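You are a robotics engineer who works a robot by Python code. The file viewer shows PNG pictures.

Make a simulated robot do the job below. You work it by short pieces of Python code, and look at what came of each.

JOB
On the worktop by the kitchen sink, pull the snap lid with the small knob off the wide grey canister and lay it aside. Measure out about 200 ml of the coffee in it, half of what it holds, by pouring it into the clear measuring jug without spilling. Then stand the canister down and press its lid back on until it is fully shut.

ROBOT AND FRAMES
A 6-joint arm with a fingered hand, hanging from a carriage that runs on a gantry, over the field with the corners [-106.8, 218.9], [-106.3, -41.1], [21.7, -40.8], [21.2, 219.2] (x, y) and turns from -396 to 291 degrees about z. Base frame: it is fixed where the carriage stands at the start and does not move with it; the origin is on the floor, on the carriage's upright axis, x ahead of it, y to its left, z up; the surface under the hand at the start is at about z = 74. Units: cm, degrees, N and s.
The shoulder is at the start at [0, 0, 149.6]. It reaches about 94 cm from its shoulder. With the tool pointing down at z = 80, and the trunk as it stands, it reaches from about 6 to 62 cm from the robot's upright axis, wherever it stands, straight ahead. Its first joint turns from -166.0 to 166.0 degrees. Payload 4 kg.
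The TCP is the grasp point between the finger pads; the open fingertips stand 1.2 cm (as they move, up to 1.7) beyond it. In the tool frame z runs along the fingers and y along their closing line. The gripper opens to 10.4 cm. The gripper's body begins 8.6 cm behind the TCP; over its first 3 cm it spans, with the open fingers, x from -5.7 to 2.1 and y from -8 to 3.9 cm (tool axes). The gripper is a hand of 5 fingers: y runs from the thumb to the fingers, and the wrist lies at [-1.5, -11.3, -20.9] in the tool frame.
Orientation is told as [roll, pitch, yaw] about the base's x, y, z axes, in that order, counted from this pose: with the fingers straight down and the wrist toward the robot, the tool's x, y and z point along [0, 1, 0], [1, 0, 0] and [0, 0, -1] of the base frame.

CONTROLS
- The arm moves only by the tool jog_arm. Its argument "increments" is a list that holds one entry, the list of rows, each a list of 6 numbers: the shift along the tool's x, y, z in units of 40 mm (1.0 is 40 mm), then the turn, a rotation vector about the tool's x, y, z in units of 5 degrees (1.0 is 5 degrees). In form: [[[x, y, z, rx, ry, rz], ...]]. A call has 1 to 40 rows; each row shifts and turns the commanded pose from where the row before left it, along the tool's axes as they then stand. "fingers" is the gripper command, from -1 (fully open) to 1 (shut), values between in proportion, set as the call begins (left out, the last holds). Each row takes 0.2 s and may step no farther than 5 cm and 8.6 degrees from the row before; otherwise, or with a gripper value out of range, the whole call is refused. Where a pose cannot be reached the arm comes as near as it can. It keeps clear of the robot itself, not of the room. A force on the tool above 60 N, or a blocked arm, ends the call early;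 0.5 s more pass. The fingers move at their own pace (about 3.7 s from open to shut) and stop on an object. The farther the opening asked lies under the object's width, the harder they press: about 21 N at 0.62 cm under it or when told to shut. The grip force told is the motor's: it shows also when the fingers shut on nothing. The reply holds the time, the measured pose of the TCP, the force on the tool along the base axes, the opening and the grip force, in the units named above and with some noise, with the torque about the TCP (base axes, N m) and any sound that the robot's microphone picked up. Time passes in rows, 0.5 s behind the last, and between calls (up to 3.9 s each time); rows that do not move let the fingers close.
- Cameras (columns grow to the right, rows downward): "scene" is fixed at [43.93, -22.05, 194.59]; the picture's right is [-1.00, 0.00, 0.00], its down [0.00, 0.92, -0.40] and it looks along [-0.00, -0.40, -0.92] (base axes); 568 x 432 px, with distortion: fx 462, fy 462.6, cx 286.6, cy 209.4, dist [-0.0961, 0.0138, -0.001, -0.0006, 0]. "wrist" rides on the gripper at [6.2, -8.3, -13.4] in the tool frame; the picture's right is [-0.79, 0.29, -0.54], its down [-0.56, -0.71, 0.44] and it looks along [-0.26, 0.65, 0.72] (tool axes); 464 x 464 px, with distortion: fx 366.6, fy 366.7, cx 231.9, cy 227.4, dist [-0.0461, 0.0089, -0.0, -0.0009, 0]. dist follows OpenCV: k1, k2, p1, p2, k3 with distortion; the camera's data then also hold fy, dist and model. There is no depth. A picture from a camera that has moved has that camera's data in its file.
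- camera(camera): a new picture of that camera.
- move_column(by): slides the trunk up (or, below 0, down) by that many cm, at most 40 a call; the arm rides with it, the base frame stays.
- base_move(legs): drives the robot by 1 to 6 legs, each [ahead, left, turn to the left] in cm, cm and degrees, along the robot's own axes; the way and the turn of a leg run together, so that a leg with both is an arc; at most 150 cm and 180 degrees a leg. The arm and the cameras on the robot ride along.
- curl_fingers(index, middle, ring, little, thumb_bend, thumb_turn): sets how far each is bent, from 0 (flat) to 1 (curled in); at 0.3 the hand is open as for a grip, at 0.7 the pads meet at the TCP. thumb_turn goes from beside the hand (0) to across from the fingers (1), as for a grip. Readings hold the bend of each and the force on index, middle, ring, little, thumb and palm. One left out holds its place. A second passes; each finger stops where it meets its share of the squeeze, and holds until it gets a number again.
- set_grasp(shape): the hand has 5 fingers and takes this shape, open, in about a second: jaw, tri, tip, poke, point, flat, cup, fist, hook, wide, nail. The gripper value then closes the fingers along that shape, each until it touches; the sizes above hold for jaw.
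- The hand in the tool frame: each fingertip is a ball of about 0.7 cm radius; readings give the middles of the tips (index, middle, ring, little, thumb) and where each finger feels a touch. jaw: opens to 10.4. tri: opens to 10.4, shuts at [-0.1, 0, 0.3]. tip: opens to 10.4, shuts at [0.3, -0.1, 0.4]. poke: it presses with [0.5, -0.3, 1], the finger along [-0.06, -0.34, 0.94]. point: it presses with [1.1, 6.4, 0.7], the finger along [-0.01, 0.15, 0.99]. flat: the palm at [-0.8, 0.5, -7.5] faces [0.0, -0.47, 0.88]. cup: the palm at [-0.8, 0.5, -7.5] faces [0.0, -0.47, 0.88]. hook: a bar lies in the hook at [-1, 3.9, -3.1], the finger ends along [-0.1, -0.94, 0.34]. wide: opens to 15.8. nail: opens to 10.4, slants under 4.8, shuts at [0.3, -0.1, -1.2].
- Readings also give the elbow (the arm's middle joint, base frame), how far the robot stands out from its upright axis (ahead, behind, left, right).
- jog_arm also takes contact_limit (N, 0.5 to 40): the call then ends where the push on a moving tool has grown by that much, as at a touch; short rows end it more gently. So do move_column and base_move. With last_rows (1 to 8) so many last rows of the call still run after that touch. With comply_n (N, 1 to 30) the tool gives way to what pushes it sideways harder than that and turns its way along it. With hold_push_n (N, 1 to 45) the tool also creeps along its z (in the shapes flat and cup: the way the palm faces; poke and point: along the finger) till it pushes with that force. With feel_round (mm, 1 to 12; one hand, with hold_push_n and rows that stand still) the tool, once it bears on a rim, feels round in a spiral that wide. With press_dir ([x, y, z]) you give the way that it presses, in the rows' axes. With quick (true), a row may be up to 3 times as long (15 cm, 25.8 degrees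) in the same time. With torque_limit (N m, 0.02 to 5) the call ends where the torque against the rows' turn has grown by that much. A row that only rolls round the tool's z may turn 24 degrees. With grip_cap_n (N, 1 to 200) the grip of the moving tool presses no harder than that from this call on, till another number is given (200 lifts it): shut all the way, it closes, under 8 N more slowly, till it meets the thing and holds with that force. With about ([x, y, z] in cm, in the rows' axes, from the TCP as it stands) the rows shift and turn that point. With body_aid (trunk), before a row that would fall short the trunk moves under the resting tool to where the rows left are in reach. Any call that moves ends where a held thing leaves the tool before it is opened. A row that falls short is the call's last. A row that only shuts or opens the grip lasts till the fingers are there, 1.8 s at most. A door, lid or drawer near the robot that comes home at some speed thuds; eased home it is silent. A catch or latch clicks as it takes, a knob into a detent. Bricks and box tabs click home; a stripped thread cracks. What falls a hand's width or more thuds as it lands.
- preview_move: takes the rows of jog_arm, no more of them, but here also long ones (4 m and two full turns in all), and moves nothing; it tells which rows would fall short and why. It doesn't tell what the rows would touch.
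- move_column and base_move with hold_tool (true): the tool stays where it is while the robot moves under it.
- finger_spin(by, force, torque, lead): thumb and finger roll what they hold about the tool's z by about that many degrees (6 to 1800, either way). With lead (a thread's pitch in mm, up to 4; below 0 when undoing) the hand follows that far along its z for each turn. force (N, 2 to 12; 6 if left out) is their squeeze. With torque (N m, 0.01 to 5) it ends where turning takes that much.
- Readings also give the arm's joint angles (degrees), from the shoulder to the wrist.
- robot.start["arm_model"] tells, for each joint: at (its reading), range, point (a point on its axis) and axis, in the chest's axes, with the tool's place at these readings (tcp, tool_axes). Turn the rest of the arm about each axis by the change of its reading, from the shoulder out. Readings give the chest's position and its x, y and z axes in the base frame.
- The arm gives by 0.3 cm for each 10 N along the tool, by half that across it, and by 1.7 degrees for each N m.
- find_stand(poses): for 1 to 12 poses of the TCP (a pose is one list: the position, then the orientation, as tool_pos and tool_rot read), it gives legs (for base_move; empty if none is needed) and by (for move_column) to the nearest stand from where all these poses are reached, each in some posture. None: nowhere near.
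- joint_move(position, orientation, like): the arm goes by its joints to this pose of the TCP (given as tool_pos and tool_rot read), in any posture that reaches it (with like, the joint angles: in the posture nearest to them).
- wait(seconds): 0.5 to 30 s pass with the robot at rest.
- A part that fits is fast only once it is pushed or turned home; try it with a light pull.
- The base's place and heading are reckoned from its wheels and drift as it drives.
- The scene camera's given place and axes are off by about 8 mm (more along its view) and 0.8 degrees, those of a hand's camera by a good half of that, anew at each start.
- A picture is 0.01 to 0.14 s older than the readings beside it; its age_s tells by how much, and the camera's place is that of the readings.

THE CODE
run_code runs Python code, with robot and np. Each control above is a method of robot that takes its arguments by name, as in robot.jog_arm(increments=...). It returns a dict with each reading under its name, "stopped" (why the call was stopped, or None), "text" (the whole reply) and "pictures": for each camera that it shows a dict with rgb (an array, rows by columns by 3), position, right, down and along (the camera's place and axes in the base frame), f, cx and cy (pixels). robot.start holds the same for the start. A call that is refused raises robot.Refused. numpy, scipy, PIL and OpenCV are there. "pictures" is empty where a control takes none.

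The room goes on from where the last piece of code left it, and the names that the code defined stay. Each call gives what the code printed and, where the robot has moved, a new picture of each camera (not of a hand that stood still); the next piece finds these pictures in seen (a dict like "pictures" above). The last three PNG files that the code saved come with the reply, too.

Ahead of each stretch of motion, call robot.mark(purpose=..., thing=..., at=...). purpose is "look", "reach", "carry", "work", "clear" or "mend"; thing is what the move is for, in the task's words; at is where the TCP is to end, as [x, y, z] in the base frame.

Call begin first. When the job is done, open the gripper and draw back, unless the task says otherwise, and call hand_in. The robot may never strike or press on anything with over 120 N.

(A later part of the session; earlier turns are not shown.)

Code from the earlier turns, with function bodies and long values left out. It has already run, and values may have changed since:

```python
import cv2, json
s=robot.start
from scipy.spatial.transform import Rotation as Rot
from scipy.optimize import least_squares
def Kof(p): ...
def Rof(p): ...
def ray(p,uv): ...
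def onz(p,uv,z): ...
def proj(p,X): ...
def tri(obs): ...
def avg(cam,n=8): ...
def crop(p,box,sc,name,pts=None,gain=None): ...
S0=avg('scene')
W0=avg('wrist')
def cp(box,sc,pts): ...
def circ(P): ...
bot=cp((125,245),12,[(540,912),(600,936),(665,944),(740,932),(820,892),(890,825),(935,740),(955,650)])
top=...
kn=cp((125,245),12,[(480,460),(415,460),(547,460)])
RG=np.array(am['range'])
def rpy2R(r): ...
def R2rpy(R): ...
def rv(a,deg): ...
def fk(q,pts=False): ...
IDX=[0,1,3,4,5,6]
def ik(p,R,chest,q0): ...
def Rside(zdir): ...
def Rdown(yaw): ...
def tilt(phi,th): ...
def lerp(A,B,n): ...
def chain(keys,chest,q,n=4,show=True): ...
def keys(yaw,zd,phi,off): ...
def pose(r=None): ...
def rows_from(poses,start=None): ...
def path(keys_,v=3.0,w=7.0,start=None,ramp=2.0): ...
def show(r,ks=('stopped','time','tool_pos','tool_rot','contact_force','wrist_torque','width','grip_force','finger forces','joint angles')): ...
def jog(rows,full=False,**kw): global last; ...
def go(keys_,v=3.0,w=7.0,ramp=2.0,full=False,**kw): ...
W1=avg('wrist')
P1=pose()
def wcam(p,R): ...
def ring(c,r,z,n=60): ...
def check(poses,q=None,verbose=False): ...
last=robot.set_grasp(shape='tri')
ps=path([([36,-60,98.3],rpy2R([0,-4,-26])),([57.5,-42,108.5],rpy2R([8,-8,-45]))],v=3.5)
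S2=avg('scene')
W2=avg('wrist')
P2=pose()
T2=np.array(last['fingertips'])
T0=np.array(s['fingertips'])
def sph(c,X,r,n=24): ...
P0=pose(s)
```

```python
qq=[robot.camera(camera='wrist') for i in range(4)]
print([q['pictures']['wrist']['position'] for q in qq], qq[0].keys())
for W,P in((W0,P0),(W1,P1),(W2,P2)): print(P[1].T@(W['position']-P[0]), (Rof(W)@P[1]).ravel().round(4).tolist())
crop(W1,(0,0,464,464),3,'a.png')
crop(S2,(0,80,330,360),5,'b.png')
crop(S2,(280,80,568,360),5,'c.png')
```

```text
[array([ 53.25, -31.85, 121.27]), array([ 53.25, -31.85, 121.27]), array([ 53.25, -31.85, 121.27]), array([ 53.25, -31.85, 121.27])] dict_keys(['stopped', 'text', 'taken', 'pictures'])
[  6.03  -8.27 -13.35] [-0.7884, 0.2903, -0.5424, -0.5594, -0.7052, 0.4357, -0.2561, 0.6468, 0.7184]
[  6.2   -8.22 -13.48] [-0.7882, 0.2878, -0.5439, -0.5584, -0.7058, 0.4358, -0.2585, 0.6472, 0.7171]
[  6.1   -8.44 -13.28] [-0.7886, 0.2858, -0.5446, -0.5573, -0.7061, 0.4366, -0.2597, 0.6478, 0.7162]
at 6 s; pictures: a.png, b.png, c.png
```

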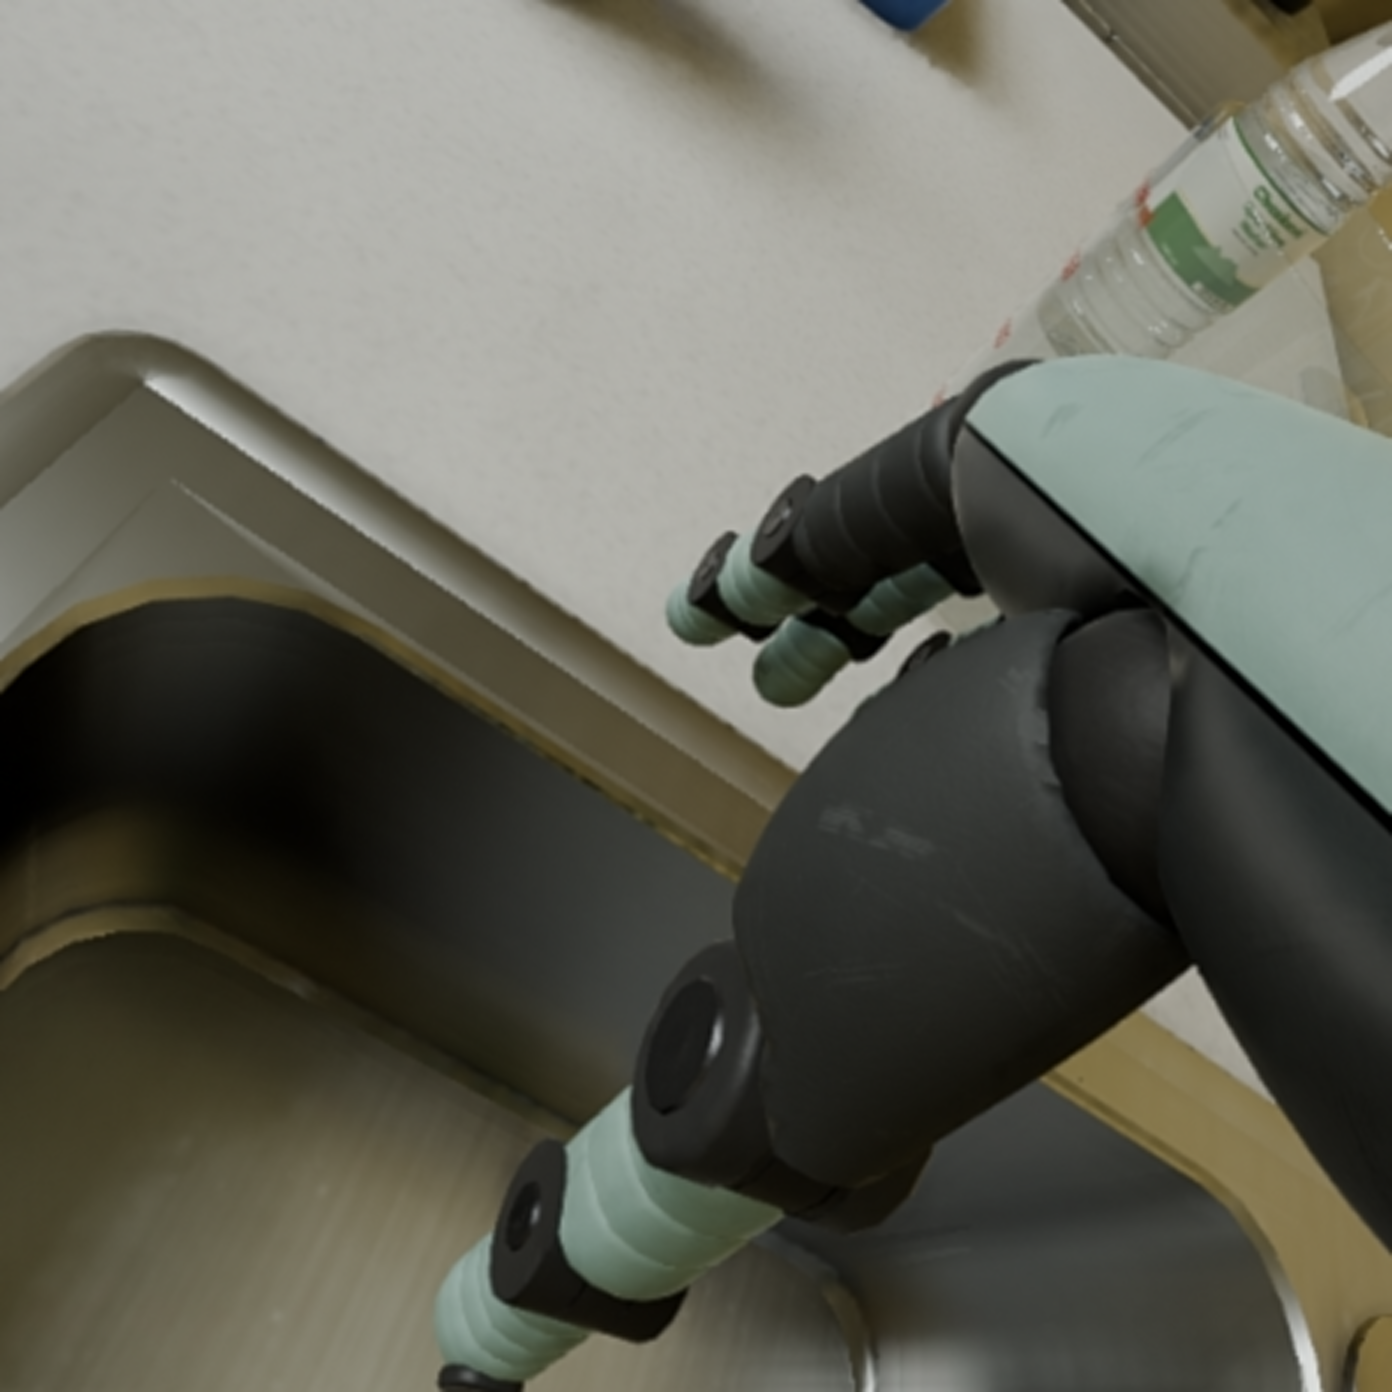

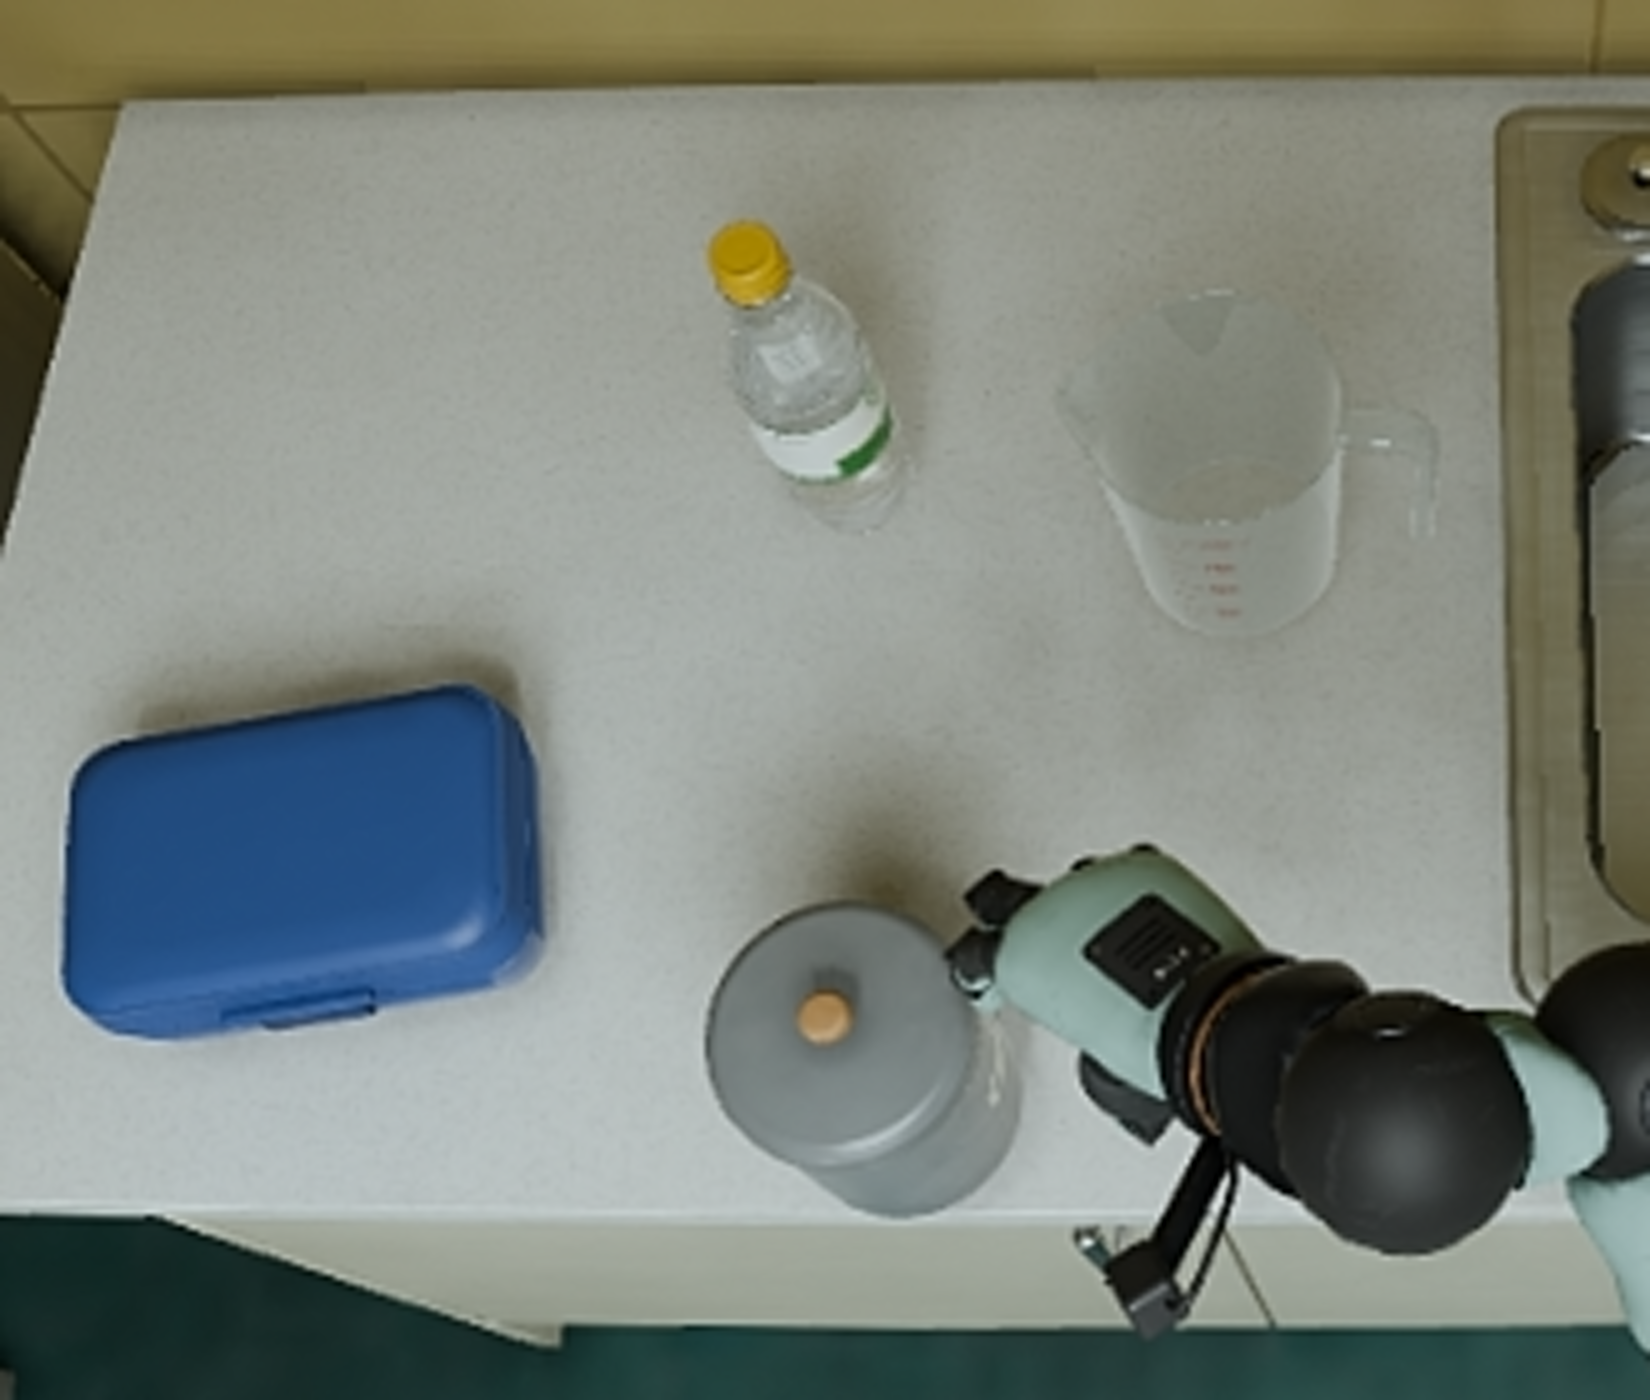

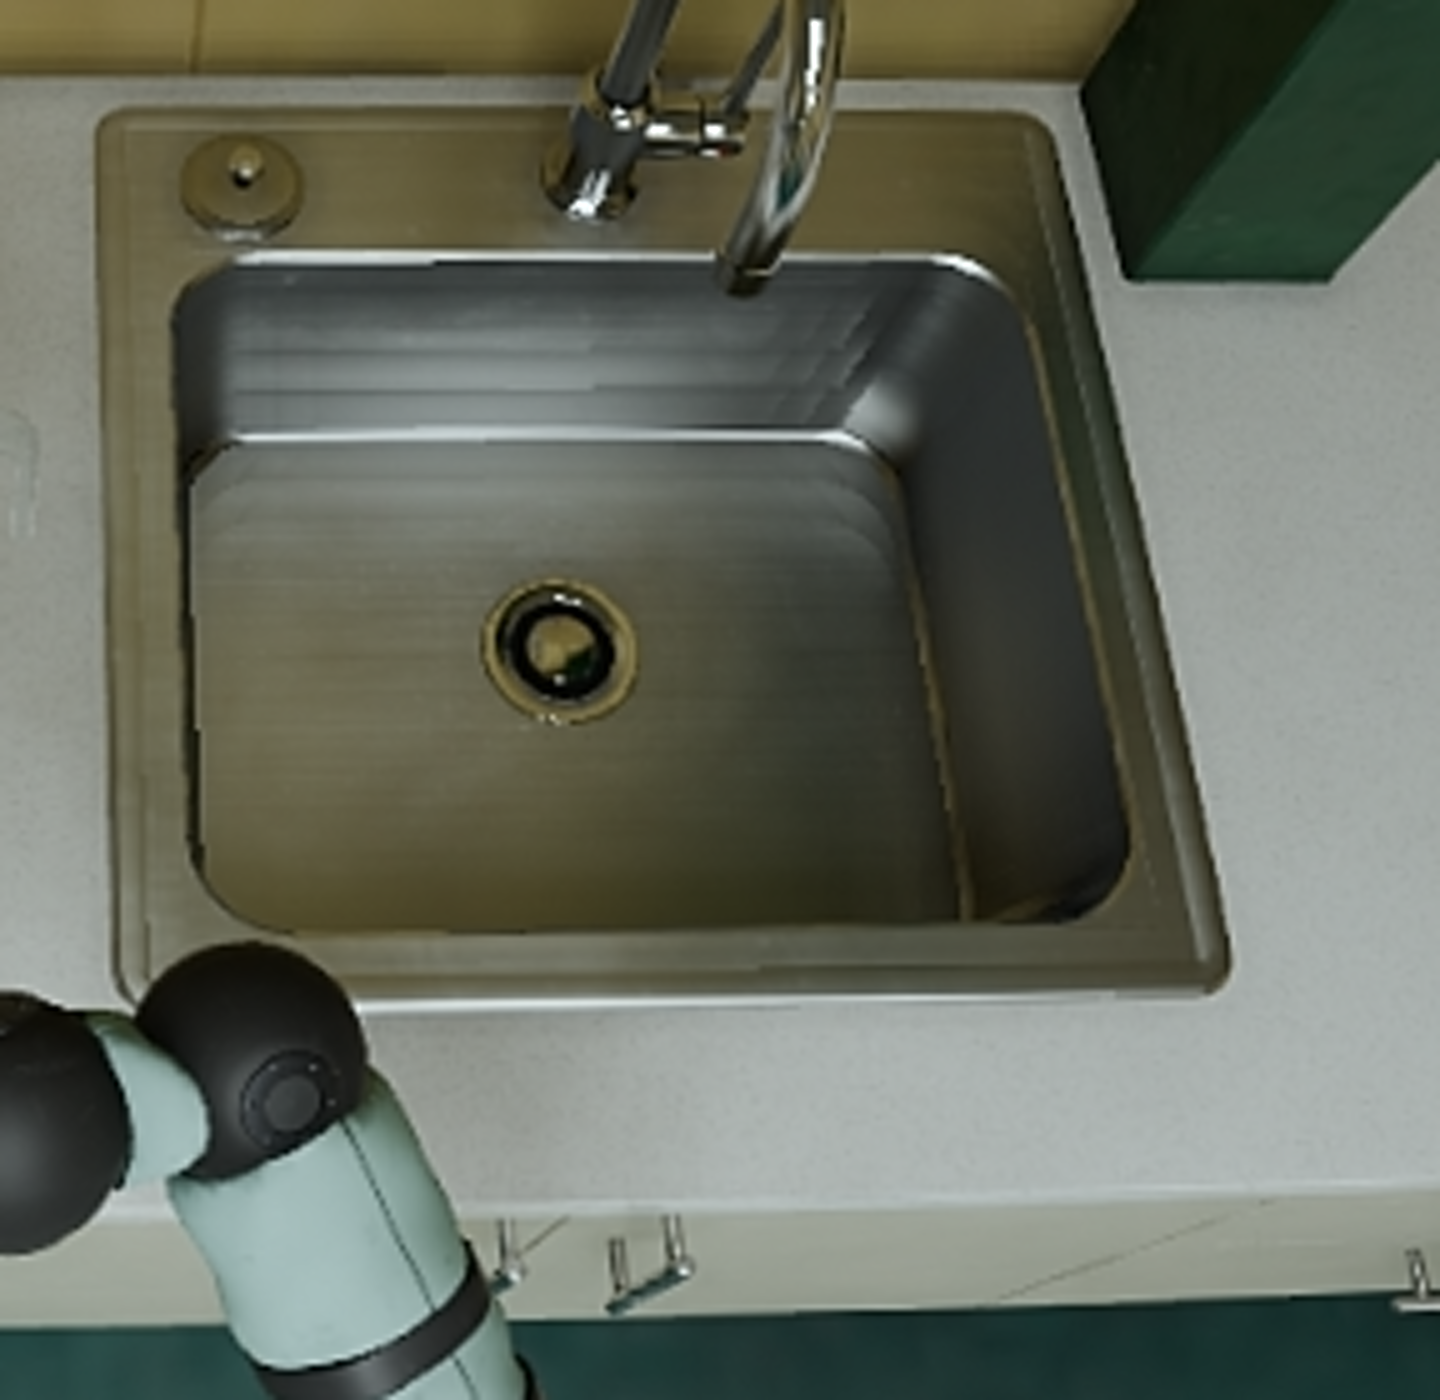

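```python
CP=np.array([6.17,-8.3,-13.38]);CR=Rot.from_matrix(np.mean([Rof(W)@P[1] for W,P in((W0,P0),(W1,P1),(W2,P2))],0)).as_matrix()
def toolof(W):
    R=Rot.from_matrix(Rof(W).T@CR).as_matrix();return np.array(W['position'])-R@CP,R
def mkw(W,d,e=None):
    p,R=toolof(W) if isinstance(W,dict) else W
    if e is not None: p=p+e[:3];R=Rot.from_rotvec(np.radians(e[3:6])).as_matrix()@R
    c=dict(W if isinstance(W,dict) else W0);c['position']=np.array(p)+R@(CP+d[:3]);M=Rot.from_rotvec(np.radians(d[3:6])).as_matrix()@CR@R.T;c['right'],c['down'],c['along']=M;return c
def mks(S,d):
    c=dict(S);c['position']=S0['position']+d[:3];M=Rot.from_rotvec(np.radians(d[3:6])).as_matrix()@Rof(S0);c['right'],c['down'],c['along']=M;return c
def rays(c,uvs):
    n=cv2.undistortPoints(np.array(uvs,float).reshape(-1,1,2),Kof(c),np.array(c['dist'],float))[:,0]
    d=np.c_[n,np.ones(len(n))]@Rof(c);return d/np.linalg.norm(d,axis=1)[:,None]
def r_line(c,uvs,X,u):
    n=np.cross(np.array(X)-c['position'],u);n/=np.linalg.norm(n);return rays(c,uvs)@n*c['f']
def r_circ(c,uvs,C,r,ax=(0,0,1)):
    ax=np.array(ax,float);C=np.array(C,float);uvs=np.array(uvs,float)
    def g(uv):
        d=rays(c,uv);X=c['position']+d*(((C-c['position'])@ax)/(d@ax))[:,None];return np.linalg.norm(X-C,axis=1)-r
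    g0=g(uvs);return g0/np.hypot(g(uvs+[.1,0])-g0,g(uvs+[0,.1])-g0)*.1
def r_cyl(c,uvs,C,r,ax=(0,0,1)):
    d=rays(c,uvs);n=np.cross(d,ax);n/=np.linalg.norm(n,axis=1)[:,None];v=np.array(C)-c['position']
    return (np.abs(n@v)-r)/np.linalg.norm(v)*c['f']
w3=lambda pts:cp((0,0),3,pts); sb=lambda pts:cp((0,80),5,pts); sc_=lambda pts:cp((280,80),5,pts); w2a=lambda pts:cp((20,100),5,pts)
tipobs=[(T0[0],(233.7,202.4)),(T0[1],(262.3,223.5)),(T0[4],(164.3,435.5)),(T2[0],(223.7,233.9)),(T2[1],(252.0,254.5)),(T2[4],(186.6,376))]
class Fit:
    def __init__(s,**k): s.k={a:np.atleast_1d(np.array(b,float)) for a,b in k.items()}
    def un(s,x):
        o={};i=0
        for a,b in s.k.items(): o[a]=x[i:i+len(b)] if len(b)>1 else x[i];i+=len(b)
        return o
    def run(s,f,show=True):
        r=least_squares(lambda x:np.concatenate([np.ravel(v) for v in f(s.un(x)).values()]),np.concatenate(list(s.k.values())),loss='soft_l1',f_scale=1.5)
        o=s.un(r.x);sd=s.un(np.sqrt(np.diag(np.linalg.pinv(r.jac.T@r.jac))))
        if show:
            for a in o: print(a,np.round(o[a],2),'+-',np.round(sd[a],2))
            print({a:round(float(np.sqrt(np.mean(np.square(v)))),2) for a,v in f(o).items()})
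        return o
def resid(o):
    S=mks(S0,o['ds']);A=mkw(W0,o['dw'],o['e0']);B=mkw(W1,o['dw'],o['e1']);C=mkw(W2,o['dw'],o['e2']);z=o['z'];E={}
    ux=np.array([np.cos(np.radians(o['a'])),np.sin(np.radians(o['a'])),0]);uy=np.array([-ux[1],ux[0],0])
    E['pr']=np.r_[o['dw']/[.3,.3,.3,.35,.35,.35],o['ds']/[.6,.6,1,.6,.6,.6],o['e0']/[.25,.25,.05,.08,.08,.2],o['e1']/.06,o['e2']/.06,o['a']/.3]
    T=mkw((np.zeros(3),np.eye(3)),o['dw'])
    E['tips']=np.array([proj(T,a)[0]-b for a,b in tipobs])/1.5
    E['front']=np.r_[r_line(S,sb([(400,1213),(700,1215),(1050,1215)])+sc_([(600,1203),(1000,1192),(1400,1180)]),[50,o['yf'],z],ux)/.7,r_line(A,w3([(3,297),(215,150),(430,4)]),[50,o['yf'],z],ux),r_line(C,w3([(10,480),(60,680),(160,1060),(250,1388)]),[50,o['yf'],z],ux)/1.5]
    E['back']=np.r_[r_line(S,sb([(200,98),(700,85),(1300,76)])+sc_([(1000,81)]),[50,o['yb'],z],ux)/.5,r_line(C,w3([(806,207),(880,300),(950,388)]),[50,o['yb'],z],ux)]
    E['left']=np.r_[r_line(S,sb([(122,106),(65,290),(5,540)]),[o['xl'],-70,z],uy)/.5,r_line(C,w3([(10,6),(130,35),(560,141),(795,202)]),[o['xl'],-70,z],uy),r_line(B,w3([(1065,4),(1185,127)]),[o['xl'],-70,z],uy),r_line(A,w3([(1143,4),(1250,116)]),[o['xl'],-70,z],uy)]
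    E['sinkx']=np.r_[r_line(S,sc_([(95,160),(102,550),(111,950)]),[o['xs'],-70,z],uy)/.5,r_line(B,w3([(230,374),(500,563),(790,768)]),[o['xs'],-70,z],uy)/2,r_line(A,w3([(720,205),(830,299),(945,396)]),[o['xs'],-70,z],uy)/2]
    E['cap']=np.r_[(proj(S,o['cap'])[0]-sb([(743,249)])[0])/.5,(proj(C,o['cap'])[0]-w3([(1217,307)])[0])/1.5]
    E['drain']=np.r_[(proj(S,o['dr'])[0]-sc_([(558,652)])[0])/.5,(proj(A,o['dr'])[0]-w3([(750,1280)])[0])/2]
    E['hnd']=np.r_[(proj(S,o['hn'])[0]-sb([(1087,1240)])[0])/.7,(proj(C,o['hn'])[0]-w3([(154,1241)])[0])/1]
    c=o['c'];K=np.r_[c,o['zk']]
    E['knob']=np.r_[(proj(S,K)[0]-kn[0])/.3,(proj(C,K)[0]-w2a([(692,325)])[0])/.5]
    E['bot']=np.r_[r_circ(S,bot,np.r_[c,z+.2],o['rb']-.05)/.5,r_circ(C,w2a([(85,1020),(125,1105),(200,1175),(300,1218),(400,1232),(500,1218),(580,1180)]),np.r_[c,z+.2],o['rb']-.05)/1]
    E['side']=r_cyl(C,w2a([(160,560),(122,725),(85,890),(835,852),(770,935),(690,1043)]),np.r_[c,96],o['rb'])/.7
    E['skirt']=np.r_[r_circ(C,w2a([(185,580),(235,665),(320,745),(420,805),(530,848),(640,869),(720,868),(800,848)]),np.r_[c,o['zs']],o['rl'])/.7,r_circ(S,cp((125,245),12,[(420,826),(520,832),(620,806),(715,748),(790,660)]),np.r_[c,o['zs']],o['rl'])/1]
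    E['sh']=np.r_[r_circ(S,top,np.r_[c,o['zt']],o['rl']-.05)/.5,r_circ(C,w2a([(186,370),(205,298),(250,235),(1002,550),(995,505)]),np.r_[c,o['zt']],o['rl']-.05)/2]
    return E
F=Fit(dw=np.zeros(6),ds=np.zeros(6),e0=np.zeros(6),e1=np.zeros(6),e2=np.zeros(6),a=0,z=90,yf=-39,yb=-101,xl=118,xs=40,cap=[73,-76,110],dr=[13,-75,71],hn=[61,-38,80],c=[68,-44],zk=106,rb=5.26,rl=5.5,zs=102,zt=103.5)
O=F.run(resid)
```

```text
dw [-0.54 -0.07 -0.24 -0.08  0.01  0.1 ] +- [0.07 0.06 0.1  0.16 0.14 0.16]
ds [-0.15  1.25  0.33 -0.19 -0.26  0.04] +- [0.3  0.39 0.42 0.22 0.17 0.18]
e0 [ 0.05  0.08 -0.01  0.01 -0.   -0.03] +- [0.21 0.19 0.05 0.08 0.07 0.18]
e1 [ 0.01  0.   -0.    0.    0.02 -0.  ] +- [0.06 0.06 0.06 0.06 0.06 0.06]
e2 [-0.01 -0.01  0.02 -0.02 -0.01 -0.01] +- [0.06 0.06 0.06 0.06 0.06 0.06]
a 0.34 +- 0.19
z 91.19 +- 0.17
yf -38.52 +- 0.11
yb -100.22 +- 0.36
xl 117.23 +- 0.41
xs 39.75 +- 0.13
cap [ 72.57 -75.09 112.59] +- [0.21 0.3  0.22]
dr [ 12.73 -73.65  72.99] +- [0.22 0.43 0.78]
hn [ 59.01 -37.75  88.94] +- [0.73 0.67 3.92]
c [ 67.14 -43.38] +- [0.12 0.11]
zk 107.14 +- 0.13
rb 5.2 +- 0.04
rl 5.51 +- 0.05
zs 103.51 +- 0.17
zt 104.83 +- 0.2
{'pr': 0.59, 'tips': 0.51, 'front': 0.37, 'back': 0.37, 'left': 0.51, 'sinkx': 0.32, 'cap': 0.12, 'drain': 0.88, 'hnd': 0.27, 'knob': 0.33, 'bot': 0.39, 'side': 0.4, 'skirt': 0.69, 'sh': 0.53}
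at 6 s; pictures: none, as the robot has not moved
```

```python
C2=mkw(W2,O['dw'],O['e2'])
for z in(105.6,105.8,106,106.2): print(z,r_circ(C2,w2a([(617,385),(635,413),(670,428),(700,418)]),np.r_[O['c'],z],0.55))
print('knob r',np.linalg.norm(rays(C2,w2a([(611,290)]))-rays(C2,w2a([(773,362)])))*np.linalg.norm(np.r_[O['c'],O['zk']]-C2['position'])/2)
def cur():
    W=robot.camera(camera='wrist')['pictures']['wrist'];return toolof(W)
def go(keys_,v=3.0,w=7.0,ramp=2.0,full=False,tail=0,**kw):
    st=cur();rows=rows_from(path(keys_,v,w,start=st,ramp=ramp),start=st)+[[0.]*6]*tail
    pv=robot.preview_move(increments=[rows])['text']
    if not pv.startswith('every'): print('NOT MOVED',pv);raise RuntimeError('reach')
    return jog(rows,full=full,**kw)
RK=Rdown(-45);KT=np.array([-0.15,0.05,0])
tgt=np.r_[O['c'],110]-RK@KT
robot.mark(purpose='reach',thing='knob of the snap lid',at=[67.2,-43.3,107.2])
r=go([(tgt,RK)],v=2.5,fingers=0.1,tail=0)
S3=avg('scene');W3=avg('wrist');C3=mkw(W3,O['dw']);print(tgt,toolof(W3)[0],R2rpy(toolof(W3)[1]))
def canpts(c,o): return np.r_[proj(c,ring(o['c'],o['rl'],o['zs'])),proj(c,ring(o['c'],o['rb'],o['z'])),proj(c,ring(o['c'],1.07,o['zk'],24))]
crop(W3,(0,164,300,464),4,'a.png',pts=canpts(C3,O))
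```

```text
105.6 [ 0.18 -3.7  -3.2   1.34]
105.8 [-0.26 -1.21 -0.95  0.42]
106 [0.74 1.14 1.28 0.69]
106.2 [2.41 3.56 3.61 1.97]
knob r 1.056449098603491
NOT MOVED would fall short: row 4, 5 (row 4: the arm can't take that pose from this posture; short by 0.5 cm and 1.0 degrees; another posture of the arm reaches the last pose; with body_aid the robot looks for a place from which the rows are in reach)
fingertips at the last pose, as now bent (base frame): [[70.4, -45.1, 109.6], [69.1, -46.5, 109.6], [64.9, -44.6, 115.6], [63.6, -45.6, 116.2], [64.6, -40.6, 109.7]]
Traceback (most recent call last):
  File "code14", line 15, in <module>
    r=go([(tgt,RK)],v=2.5,fingers=0.1,tail=0)
  File "code14", line 10, in go
    if not pv.startswith('every'): print('NOT MOVED',pv);raise RuntimeError('reach')
                                                         ^^^^^^^^^^^^^^^^^^^^^^^^^^^
RuntimeError: reach
at 6 s; pictures: scene, wrist
```

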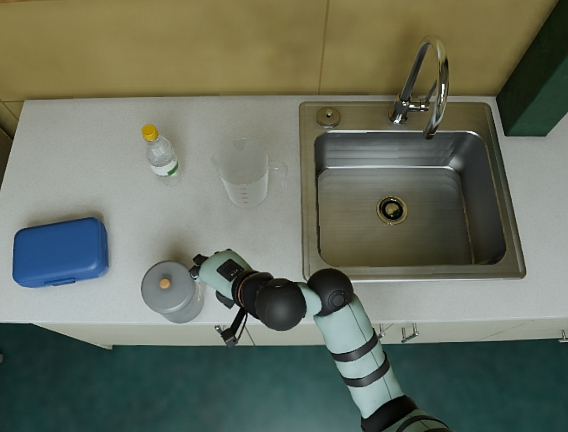

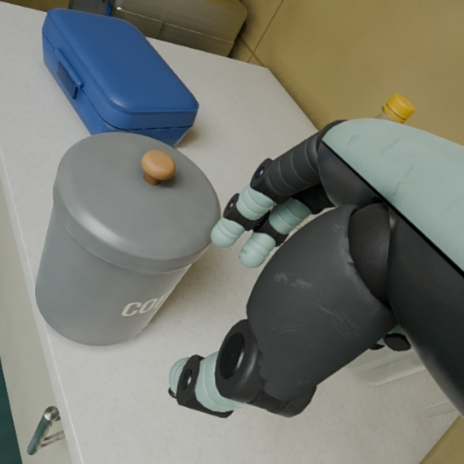

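```python
def smin(q):
    p,R=fk(q);J=[]
    for i in IDX:
        q2=np.array(q,float);q2[i]+=.1;a,B=fk(q2);J.append(np.r_[a-p,Rot.from_matrix(B@R.T).as_rotvec()*30]/np.radians(.1))
    return np.linalg.svd(np.array(J))[1][-1]*np.sign(np.linalg.det(J))
def check(poses,q=None,verbose=False,ch=None):
    q=np.array(last['joint angles']) if q is None else q;worst=0;marg=999;ch=np.array(last['chest position']) if ch is None else ch;dq=0;sm=[]
    for p,R in poses:
        q0=q;q,e=ik(np.array(p),R,ch,q);worst=max(worst,e);marg=min(marg,np.min(np.minimum(q-RG[:,0],RG[:,1]-q)[IDX]));dq=max(dq,np.abs(q-q0).max());sm.append(smin(q))
        if verbose: print(p,R2rpy(R),q,round(e,2),round(sm[-1],1))
    return dict(err=round(float(worst),2),marg=round(float(marg),1),dq=round(float(dq),1),smin=round(float(np.abs(sm).min()),1),q=q)
st=cur();print(smin(np.array(last['joint angles'])))
for yaw in(-45,-55,-65,-75):
    RK=Rdown(yaw);print('yaw',yaw)
    a=check(path([(np.r_[O['c'],110],RK)],v=2.5,start=st),verbose=yaw in(-45,-65));print(a)
    b=check(path([(np.r_[O['c'],107],RK),(np.r_[O['c'],111],RK),([55,-51,110],RK),([50,-55,95],RK)],start=(np.r_[O['c'],110],RK)),q=a['q']);print(b)
    print(robot.preview_move(increments=[rows_from(path([(np.r_[O['c'],110],RK)],v=2.5,start=st),st)])['text'][:100])
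```

```text
-2.621786492021608
yaw -45
[ 58.02 -42.15 108.55] [  7.38  -7.47 -44.98] [ 60.    13.93   0.   113.18 -72.03 -72.86  64.64] 0.0 -2.5
[ 59.85 -42.4  108.84] [  5.9   -5.97 -44.91] [ 56.7   16.57   0.   110.34 -69.3  -76.43  63.52] 0.0 -1.9
[ 62.28 -42.72 109.23] [  3.93  -3.98 -44.87] [ 52.18  19.24   0.   106.64 -59.94 -80.85  56.42] 0.0 -1.1
[ 64.71 -43.05 109.61] [  1.96  -1.99 -44.9 ] [ 46.72  20.76   0.   103.72 -37.76 -84.75  37.41] 0.36 -0.0
[ 66.53 -43.3  109.9 ] [  0.49  -0.5  -44.97] [ 46.88  26.62   0.    98.13 -54.58 -86.95  53.31] 0.91 -0.0
[ 67.14 -43.38 110.  ] [  0.   0. -45.] [ 46.59  28.42   0.    96.22 -58.42 -87.7   57.14] 1.08 -0.0
{'err': 1.08, 'marg': 12.0, 'dq': 22.2, 'smin': 0.0, 'q': array([ 46.59,  28.42,   0.  ,  96.22, -58.42, -87.7 ,  57.14])}
{'err': 6.34, 'marg': 0.0, 'dq': 120.3, 'smin': 0.0, 'q': array([ 68.28,  15.63,   0.  ,  83.67, -29.74, -61.35,   7.66])}
would fall short: row 4, 5 (row 4: the arm can't take that pose from this posture; short by 0.5 cm a
yaw -55
{'err': 1.53, 'marg': 0.0, 'dq': 41.7, 'smin': 0.0, 'q': array([ 45.11,  33.54,   0.  ,  92.01, -84.  , -95.55,  92.12])}
{'err': 3.42, 'marg': 0.0, 'dq': 39.6, 'smin': 0.7, 'q': array([ 62.8 ,  13.36,   0.  ,  86.6 , -10.3 , -62.85,   2.94])}
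would fall short: row 3, 4, 5 (row 3: the arm can't take that pose from this posture; short by 1.1 c
yaw -65
[ 58.02 -42.15 108.55] [  7.47  -7.39 -46.24] [ 59.4   13.28   0.   113.64 -69.04 -73.83  63.1 ] 0.0 -2.2
[ 59.85 -42.4  108.84] [  6.17  -5.72 -49.93] [ 51.15  11.5    0.   113.39 -36.21 -80.23  38.63] 0.0 -0.6
[ 62.28 -42.72 109.23] [  4.28  -3.64 -54.89] [ 50.98  24.41   0.   104.88 -84.   -88.93  89.53] 1.14 0.5
[ 64.71 -43.05 109.61] [  2.22  -1.72 -59.92] [ 46.49  29.19   0.    98.27 -84.   -96.33  96.  ] 1.28 1.8
[ 66.53 -43.3  109.9 ] [  0.57  -0.41 -63.72] [  43.57   33.04    0.     92.38  -84.   -101.27  100.82] 1.44 2.6
[ 67.14 -43.38 110.  ] [  0.   0. -65.] [  42.68   34.37    0.     90.25  -84.   -102.79  102.44] 1.51 2.8
{'err': 1.51, 'marg': 0.0, 'dq': 50.9, 'smin': 0.5, 'q': array([  42.68,   34.37,    0.  ,   90.25,  -84.  , -102.79,  102.44])}
{'err': 3.38, 'marg': 0.0, 'dq': 124.9, 'smin': 0.0, 'q': array([ 56.51,  12.99,   0.  ,  87.11,  11.28, -62.97,  -3.28])}
would fall short: row 3, 4, 5, 6 (row 3: the arm can't take that pose from this posture; short by 2.
yaw -75
{'err': 1.23, 'marg': 0.0, 'dq': 57.4, 'smin': 0.6, 'q': array([  40.37,   35.69,    0.  ,   86.93,  -84.  , -109.65,  113.04])}
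{'err': 10.29, 'marg': 0.0, 'dq': 4.2, 'smin': 0.2, 'q': array([ 68.17,  24.64,   0.  ,  91.55, -84.  , -92.07,  90.36])}
would fall short: row 3, 4, 5, 6, 7 (row 3: the arm can't take that pose from this posture; short by
at 6 s; pictures: scene, wrist
```

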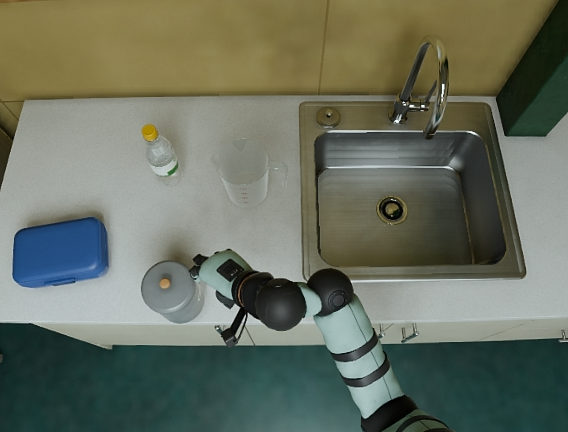

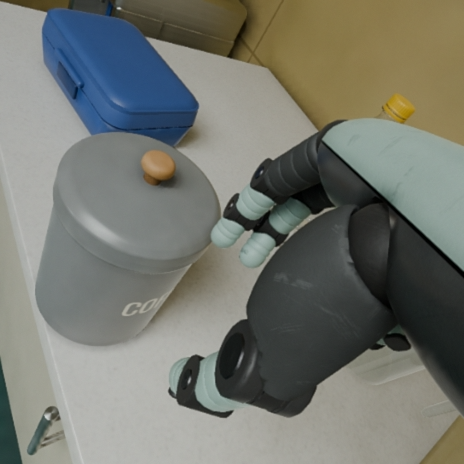

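```python
cc=O['c'];ZC=O['z']
for dz in(4,5.5,7):
  ch=np.array(last['chest position'])+[0,0,dz]
  for yaw in(-20,-30,-40):
    RK=Rdown(yaw);print('dz',dz,'yaw',yaw)
    a=check(path([(np.r_[cc,110],RK)],v=2.5,start=st),ch=ch);print(a)
    b=check(path([(np.r_[cc,107],RK),(np.r_[cc,111],RK),([57,-50,110.5],RK),([50,-55,95],RK)],start=(np.r_[cc,110],RK)),q=a['q'],ch=ch);print(b)
  RS=Rside(-23)
  c=check(path([([51,-52,101],RK),([56,-38,100],RS),([68.3,-44,99.3],RS)],start=(np.array([50,-55,95]),RK)),q=b['q'],ch=ch);print('side',c)
  d=check(path([([67,-46,110],RS),([60,-57,116],RS),([44,-76,116],RS),([46,-76,112],tilt(30,70)@RS),([46,-76,112],tilt(30,100)@RS)],start=(np.array([68.3,-44,99.3]),RS)),q=c['q'],ch=ch);print('pour',d)
```

```text
dz 4 yaw -20
{'err': 0.0, 'marg': 16.0, 'dq': 26.9, 'smin': 3.6, 'q': array([ 51.98,  29.3 ,   0.  ,  85.46, -67.99, -69.9 ,  40.2 ])}
{'err': 0.88, 'marg': 0.0, 'dq': 11.3, 'smin': 5.6, 'q': array([ 75.24,  24.8 ,   0.  ,  62.23, -52.17, -51.25,  -3.89])}
dz 4 yaw -30
{'err': 0.0, 'marg': 33.9, 'dq': 28.3, 'smin': 3.2, 'q': array([ 48.43,  24.99,   0.  ,  91.1 , -49.66, -75.55,  33.84])}
{'err': 0.0, 'marg': 2.1, 'dq': 13.7, 'smin': 3.3, 'q': array([ 72.87,  20.32,   0.  ,  69.46, -42.67, -52.84,  -0.25])}
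dz 4 yaw -40
{'err': 0.0, 'marg': 35.7, 'dq': 30.3, 'smin': 1.5, 'q': array([ 37.76,  20.76,   0.  ,  95.6 ,   7.29, -79.3 ,  -5.39])}
{'err': 0.0, 'marg': 13.6, 'dq': 30.5, 'smin': 0.9, 'q': array([ 69.44,  16.66,   0.  ,  74.92, -30.52, -54.38,   1.34])}
side {'err': 0.0, 'marg': 28.1, 'dq': 14.8, 'smin': 2.0, 'q': array([ 19.81,  20.2 ,   0.  ,  30.1 ,  47.67,  29.2 , 118.17])}
pour {'err': 0.0, 'marg': 35.4, 'dq': 13.1, 'smin': 3.3, 'q': array([ 77.85,  23.53,   0.  ,  64.15, -17.86,   2.19, -10.71])}
dz 5.5 yaw -20
{'err': 0.0, 'marg': 22.5, 'dq': 33.3, 'smin': 4.1, 'q': array([ 51.54,  27.48,   0.  ,  84.88, -61.55, -69.03,  33.76])}
{'err': 0.0, 'marg': 0.5, 'dq': 10.3, 'smin': 5.8, 'q': array([ 74.93,  24.84,   0.  ,  59.27, -49.16, -49.38,  -7.41])}
dz 5.5 yaw -30
{'err': 0.0, 'marg': 38.3, 'dq': 35.1, 'smin': 3.5, 'q': array([ 47.46,  23.16,   0.  ,  90.45, -41.23, -74.1 ,  26.01])}
{'err': 0.0, 'marg': 8.8, 'dq': 12.5, 'smin': 3.6, 'q': array([ 72.53,  20.34,   0.  ,  66.6 , -39.97, -50.71,  -3.26])}
dz 5.5 yaw -40
{'err': 0.0, 'marg': 38.1, 'dq': 36.9, 'smin': 2.2, 'q': array([ 38.14,  19.99,   0.  ,  93.98,   4.97, -76.94,  -3.36])}
{'err': 0.0, 'marg': 23.6, 'dq': 21.8, 'smin': 1.6, 'q': array([ 69.13,  16.75,   0.  ,  72.05, -28.38, -51.96,  -0.94])}
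side {'err': 0.67, 'marg': 16.9, 'dq': 15.3, 'smin': 0.0, 'q': array([ 19.79,  24.57,   0.  ,  18.95,  49.88,  33.24, 123.57])}
pour {'err': 0.22, 'marg': 17.1, 'dq': 23.4, 'smin': 0.0, 'q': array([ 77.86,  24.08,   0.  ,  60.57, -17.93,   5.08, -11.65])}
dz 7 yaw -20
{'err': 0.0, 'marg': 28.4, 'dq': 38.5, 'smin': 4.6, 'q': array([ 51.03,  25.9 ,   0.  ,  84.03, -55.58, -67.91,  27.85])}
{'err': 0.0, 'marg': 5.5, 'dq': 9.2, 'smin': 6.0, 'q': array([ 74.63,  25.11,   0.  ,  55.94, -46.34, -47.29, -10.78])}
dz 7 yaw -30
{'err': 0.0, 'marg': 40.1, 'dq': 40.2, 'smin': 3.9, 'q': array([ 46.6 ,  21.78,   0.  ,  89.36, -34.54, -72.36,  19.87])}
{'err': 0.0, 'marg': 15.4, 'dq': 10.9, 'smin': 3.9, 'q': array([ 72.21,  20.57,   0.  ,  63.44, -37.52, -48.41,  -6.06])}
dz 7 yaw -40
{'err': 0.0, 'marg': 39.9, 'dq': 41.9, 'smin': 2.9, 'q': array([ 38.34,  19.33,   0.  ,  92.22,   3.76, -74.54,  -2.3 ])}
{'err': 0.0, 'marg': 32.4, 'dq': 15.9, 'smin': 2.3, 'q': array([ 68.84,  17.01,   0.  ,  68.94, -26.5 , -49.42,  -3.  ])}
side {'err': 1.61, 'marg': 16.7, 'dq': 15.9, 'smin': 0.0, 'q': array([ 20.42,  24.16,   0.  ,  18.68,  48.3 ,  33.47, 122.96])}
pour {'err': 1.15, 'marg': 16.8, 'dq': 20.9, 'smin': 0.0, 'q': array([ 77.88,  24.83,   0.  ,  56.62, -18.07,   8.12, -12.64])}
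at 6 s; pictures: none, as the robot has not moved
```

```python
RK=Rdown(-29);tgt=np.r_[O['c'],110]-RK@KT
robot.mark(purpose='reach',thing='knob of the snap lid',at=[67.2,-43.3,107.2])
last=robot.move_column(by=4.5,hold_tool=True);show(last)
r=go([(tgt,RK)],v=2.5,fingers=0.1)
S3=avg('scene');W3=avg('wrist');C3=mkw(W3,O['dw']);print(tgt,toolof(W3)[0],R2rpy(toolof(W3)[1]));T3=np.array(last['fingertips']);print(T3)
def canpts(c,o): return np.r_[proj(c,ring(o['c'],o['rl'],o['zs'])),proj(c,ring(o['c'],o['rb'],o['z'])),proj(c,ring(o['c'],1.07,o['zk'],24))]
crop(W3,(0,164,300,464),4,'a.png',pts=canpts(C3,O))
```

```text
{'stopped': None, 'time': 7.6, 'tool_pos': [57.57, -42.24, 108.36], 'tool_rot': [7.9, -8.1, -44.9], 'contact_force': [0.0, 0.1, -0.4], 'wrist_torque': [0.01, 0.0, 0.0], 'width': 5.81, 'grip_force': 0.0, 'finger forces': [0.1, 0.0, 0.0, 0.0, 0.0, 0.0], 'joint angles': [57.6, 5.8, 0.0, 110.7, -43.0, -67.4, 36.2]}
{'stopped': None, 'time': 9.3, 'tool_pos': [67.27, -43.29, 110.06], 'tool_rot': [0.1, 0.2, -29.1], 'contact_force': [-0.2, -0.2, 0.6], 'wrist_torque': [-0.01, -0.01, 0.01], 'width': 4.53, 'grip_force': 0.0, 'finger forces': [0.0, 0.0, 0.1, 0.0, 0.0, 0.0], 'joint angles': [48.4, 25.1, 0.0, 90.6, -50.4, -75.2, 33.9]}
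[ 67.17 -43.22 110.  ] [ 67.35 -43.42 110.08] [  0.04   0.12 -29.27]
[[ 0.85  2.98  0.43]
 [-1.08  3.01  0.32]
 [-2.53 -0.64 -5.47]
 [-4.2  -1.03 -6.15]
 [ 0.01 -3.12  0.28]]
at 9 s; pictures: scene, wrist, a.png
```

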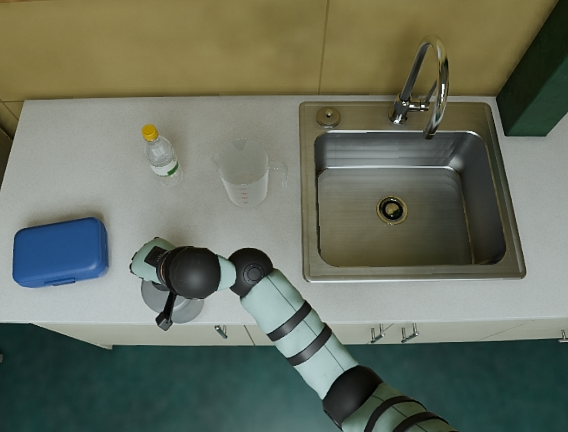

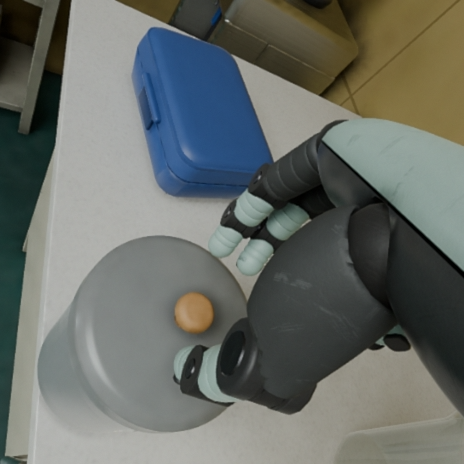

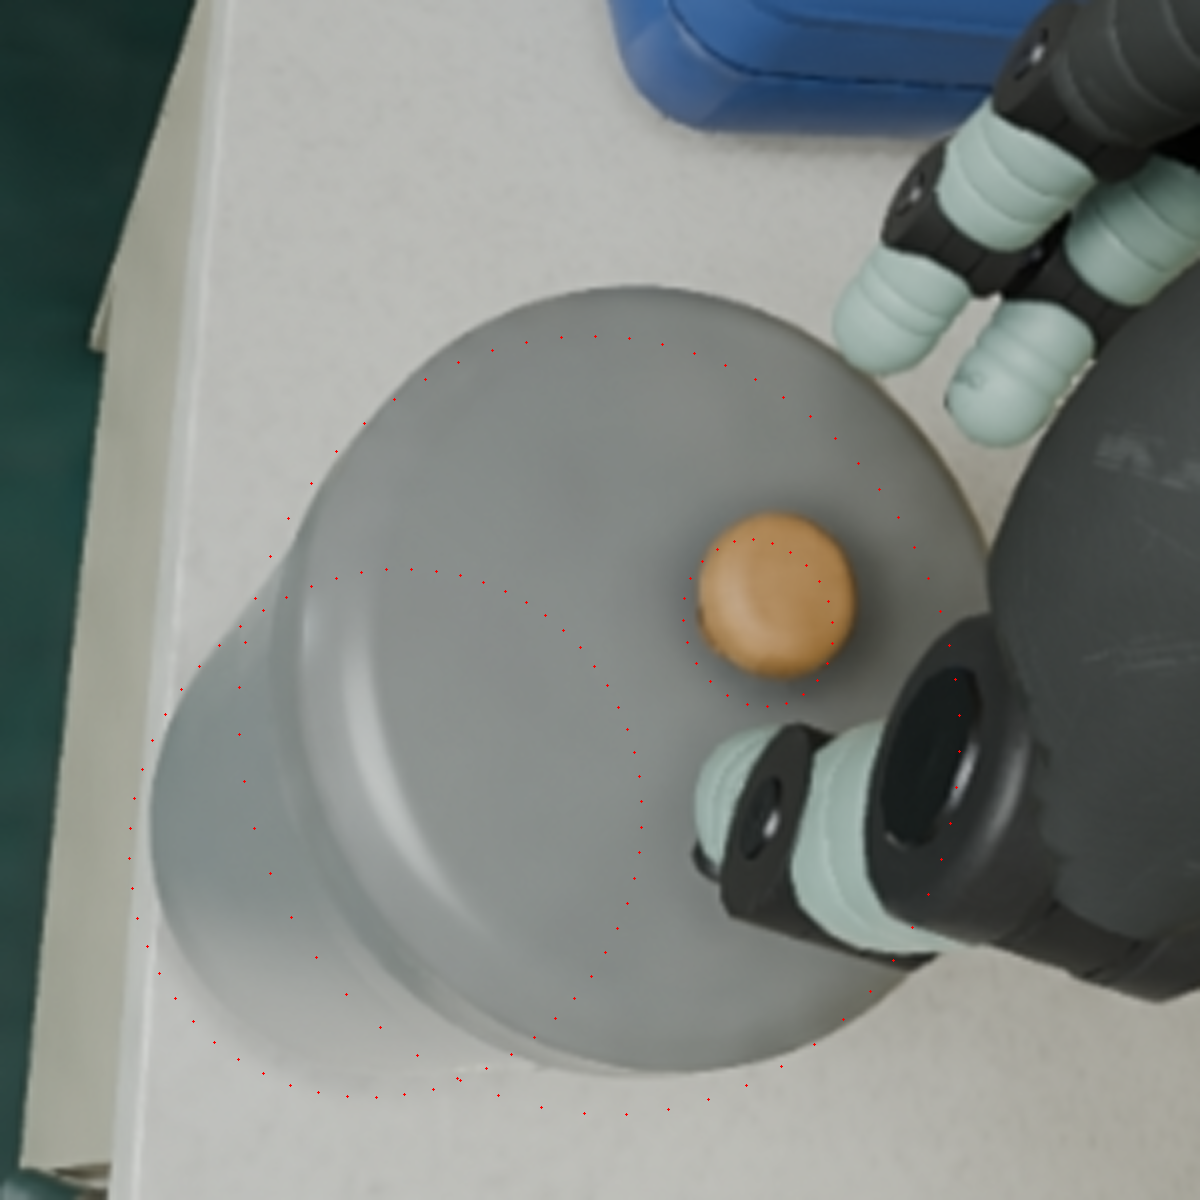

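```python
P3=pose();print(P3[1].T@(W3['position']-P3[0]), last['chest position'],last['robot x, y, heading'])
a,B=fk(np.array(last['joint angles']));print('fk',a+last['chest position'],R2rpy(B))
w3a=lambda pts:cp((0,164),4,pts)
tipobs=tipobs[:6]+[(T3[0],w3a([(886,323)])[0]),(T3[1],w3a([(1000,394)])[0])]
def resid2(o):
    E=resid(o);z=o['z'];c=o['c']
    E['pr']=np.r_[o['dw']/[.3,.3,.3,.35,.35,.35],o['ds']/[.6,.6,1,.6,.6,.6],o['e0']/[.25,.25,.08,.1,.1,.2],o['e1']/.1,o['e2']/.1,o['e3']/.1,o['a']/.3]
    D=mkw(W3,o['dw'],o['e3']);ux=np.array([np.cos(np.radians(o['a'])),np.sin(np.radians(o['a'])),0])
    E['k3']=(proj(D,np.r_[c,o['zk']])[0]-w3a([(778,595)])[0])/.5
    E['f3']=r_line(D,w3a([(232,10),(190,400),(165,650),(143,1000)]),[50,o['yf'],z],ux)/1.5
    E['b3']=r_circ(D,w3a([(160,740),(150,820),(165,910),(215,1000),(290,1055)]),np.r_[c,z+.2],o['rb']-.05)
    E['s3']=r_circ(D,w3a([(278,600),(268,690),(283,800),(325,900),(400,990),(500,1053),(570,1071)]),np.r_[c,o['zs']],o['rl'])
    E['t3']=r_circ(D,w3a([(350,447),(430,362),(530,306),(640,285),(750,305),(830,347),(930,450),(980,545),(720,1068),(800,1040),(870,997)]),np.r_[c,o['zt']],o['rl']-.05)/1.5
    return E
F=Fit(**O,e3=np.zeros(6));O2=F.run(resid2)
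D=mkw(W3,O2['dw'],O2['e3']);p,R=toolof(W3);p=p+O2['e3'][:3];R=Rot.from_rotvec(np.radians(O2['e3'][3:])).as_matrix()@R
print('knob in tool',R.T@(np.r_[O2['c'],O2['zk']]-p),p)
```

```text
[  6.14  -8.16 -13.38] [20.53, -7.53, 154.05] [20.39, -7.4, -0.2]
fk [ 67.23 -43.34 110.09] [  0.01   0.18 -29.23]
dw [-0.5  -0.07 -0.27  0.01 -0.04  0.09] +- [0.06 0.06 0.09 0.15 0.14 0.16]
ds [-0.    1.11  0.69 -0.14 -0.3  -0.08] +- [0.3  0.4  0.41 0.22 0.16 0.17]
e0 [ 0.02 -0.   -0.05  0.01  0.   -0.04] +- [0.22 0.18 0.08 0.1  0.09 0.19]
e1 [ 0.01  0.   -0.02  0.01  0.04 -0.  ] +- [0.09 0.1  0.09 0.1  0.09 0.1 ]
e2 [ 0.1  -0.13  0.09 -0.02 -0.04 -0.02] +- [0.09 0.1  0.09 0.09 0.1  0.1 ]
a 0.21 +- 0.18
z 91.06 +- 0.17
yf -38.63 +- 0.12
yb -100.6 +- 0.37
xl 117.62 +- 0.41
xs 39.81 +- 0.14
cap [ 72.71 -75.39 112.64] +- [0.21 0.3  0.23]
dr [ 12.68 -73.8   72.86] +- [0.23 0.43 0.8 ]
hn [ 59.39 -38.1   87.59] +- [0.74 0.7  4.05]
c [ 67.38 -43.6 ] +- [0.13 0.12]
zk 107.09 +- 0.13
rb 5.26 +- 0.04
rl 5.5 +- 0.04
zs 103.33 +- 0.15
zt 104.78 +- 0.16
e3 [-0.12  0.1   0.   -0.02  0.01  0.01] +- [0.11 0.1  0.08 0.09 0.1  0.1 ]
{'pr': 0.64, 'tips': 0.56, 'front': 0.39, 'back': 0.28, 'left': 0.5, 'sinkx': 0.33, 'cap': 0.15, 'drain': 0.95, 'hnd': 0.31, 'knob': 0.48, 'bot': 0.42, 'side': 0.5, 'skirt': 0.69, 'sh': 0.59, 'k3': 0.18, 'f3': 0.52, 'b3': 0.56, 's3': 0.5, 't3': 0.63}
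knob in tool [-0.17  0.27  2.99] [ 67.23 -43.32 110.08]
at 9 s; pictures: none, as the robot has not moved
```

```python
robot.mark(purpose='reach',thing='knob of the snap lid',at=[67.4,-43.5,107.2])
d=np.array([-0.02,0.2,2.9])
r=jog([list(np.r_[d*f/4,0,0,0]) for f in(.2,.35,.3,.15)],fingers=0.3)
r=jog([[0.]*6]*6,fingers=1,full=True)
W4=avg('wrist');P4=pose();C4=mkw(W4,O2['dw'])
crop(W4,(0,164,300,464),4,'a.png',pts=canpts(C4,O2))
```

```text
{'stopped': None, 'time': 10.5, 'tool_pos': [67.45, -43.45, 107.12], 'tool_rot': [0.1, 0.2, -29.2], 'contact_force': [0.7, -1.0, -0.5], 'wrist_torque': [0.0, 0.0, -0.01], 'width': 3.7, 'grip_force': 0.1, 'finger forces': [0.0, 0.1, 0.1, 0.0, 0.0, 0.0], 'joint angles': [46.5, 22.2, 0.0, 88.4, -35.1, -71.9, 19.9]}
time: 13.0
tool_pos: [67.45, -43.46, 107.14]
tool_rot: [0.1, 0.2, -29.2]
contact_force: [-0.6, -0.3, -1.1]
mean force: [0.0, 0.0, 0.05]
wrist_torque: [0.02, 0.01, -0.01]
width: 1.53
grip_force: 14.5
shape: tri
bend: [0.66, 0.65, 1.0, 1.0, 0.63, 1.0]
finger forces: [6.0, 7.0, 0.0, 0.0, 12.3, 0.0]
fingertips: [[0.75, 1.29, 0.43], [-0.97, 1.42, 0.34], [-2.67, -0.56, -6.43], [-4.22, -0.77, -6.82], [0.02, -1.47, 0.17]]
touch: [[0.38, 1.0, 0.27], [-0.71, 1.0, 0.3], -, -, [-0.12, -1.0, 0.29]]
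joint angles: [46.4, 22.2, 0.0, 88.4, -35.0, -72.0, 19.8]
elbow: [32.89, -20.42, 120.26]
joints allow a turn about the tool's z of: [0.0, -70.0]
trunk travel left (down, up): [-57.2, 2.6]
robot x, y, heading: [20.39, -7.4, -0.2]
stands out: [51.5, 10.0, 10.0, 42.5]
chest position: [20.53, -7.53, 154.05]
chest axes: [[1.0, 0.0, 0.0], [0.0, 1.0, 0.0], [0.0, 0.0, 1.0]]
heard: pop
at 13 s; pictures: scene, wrist, a.png
```

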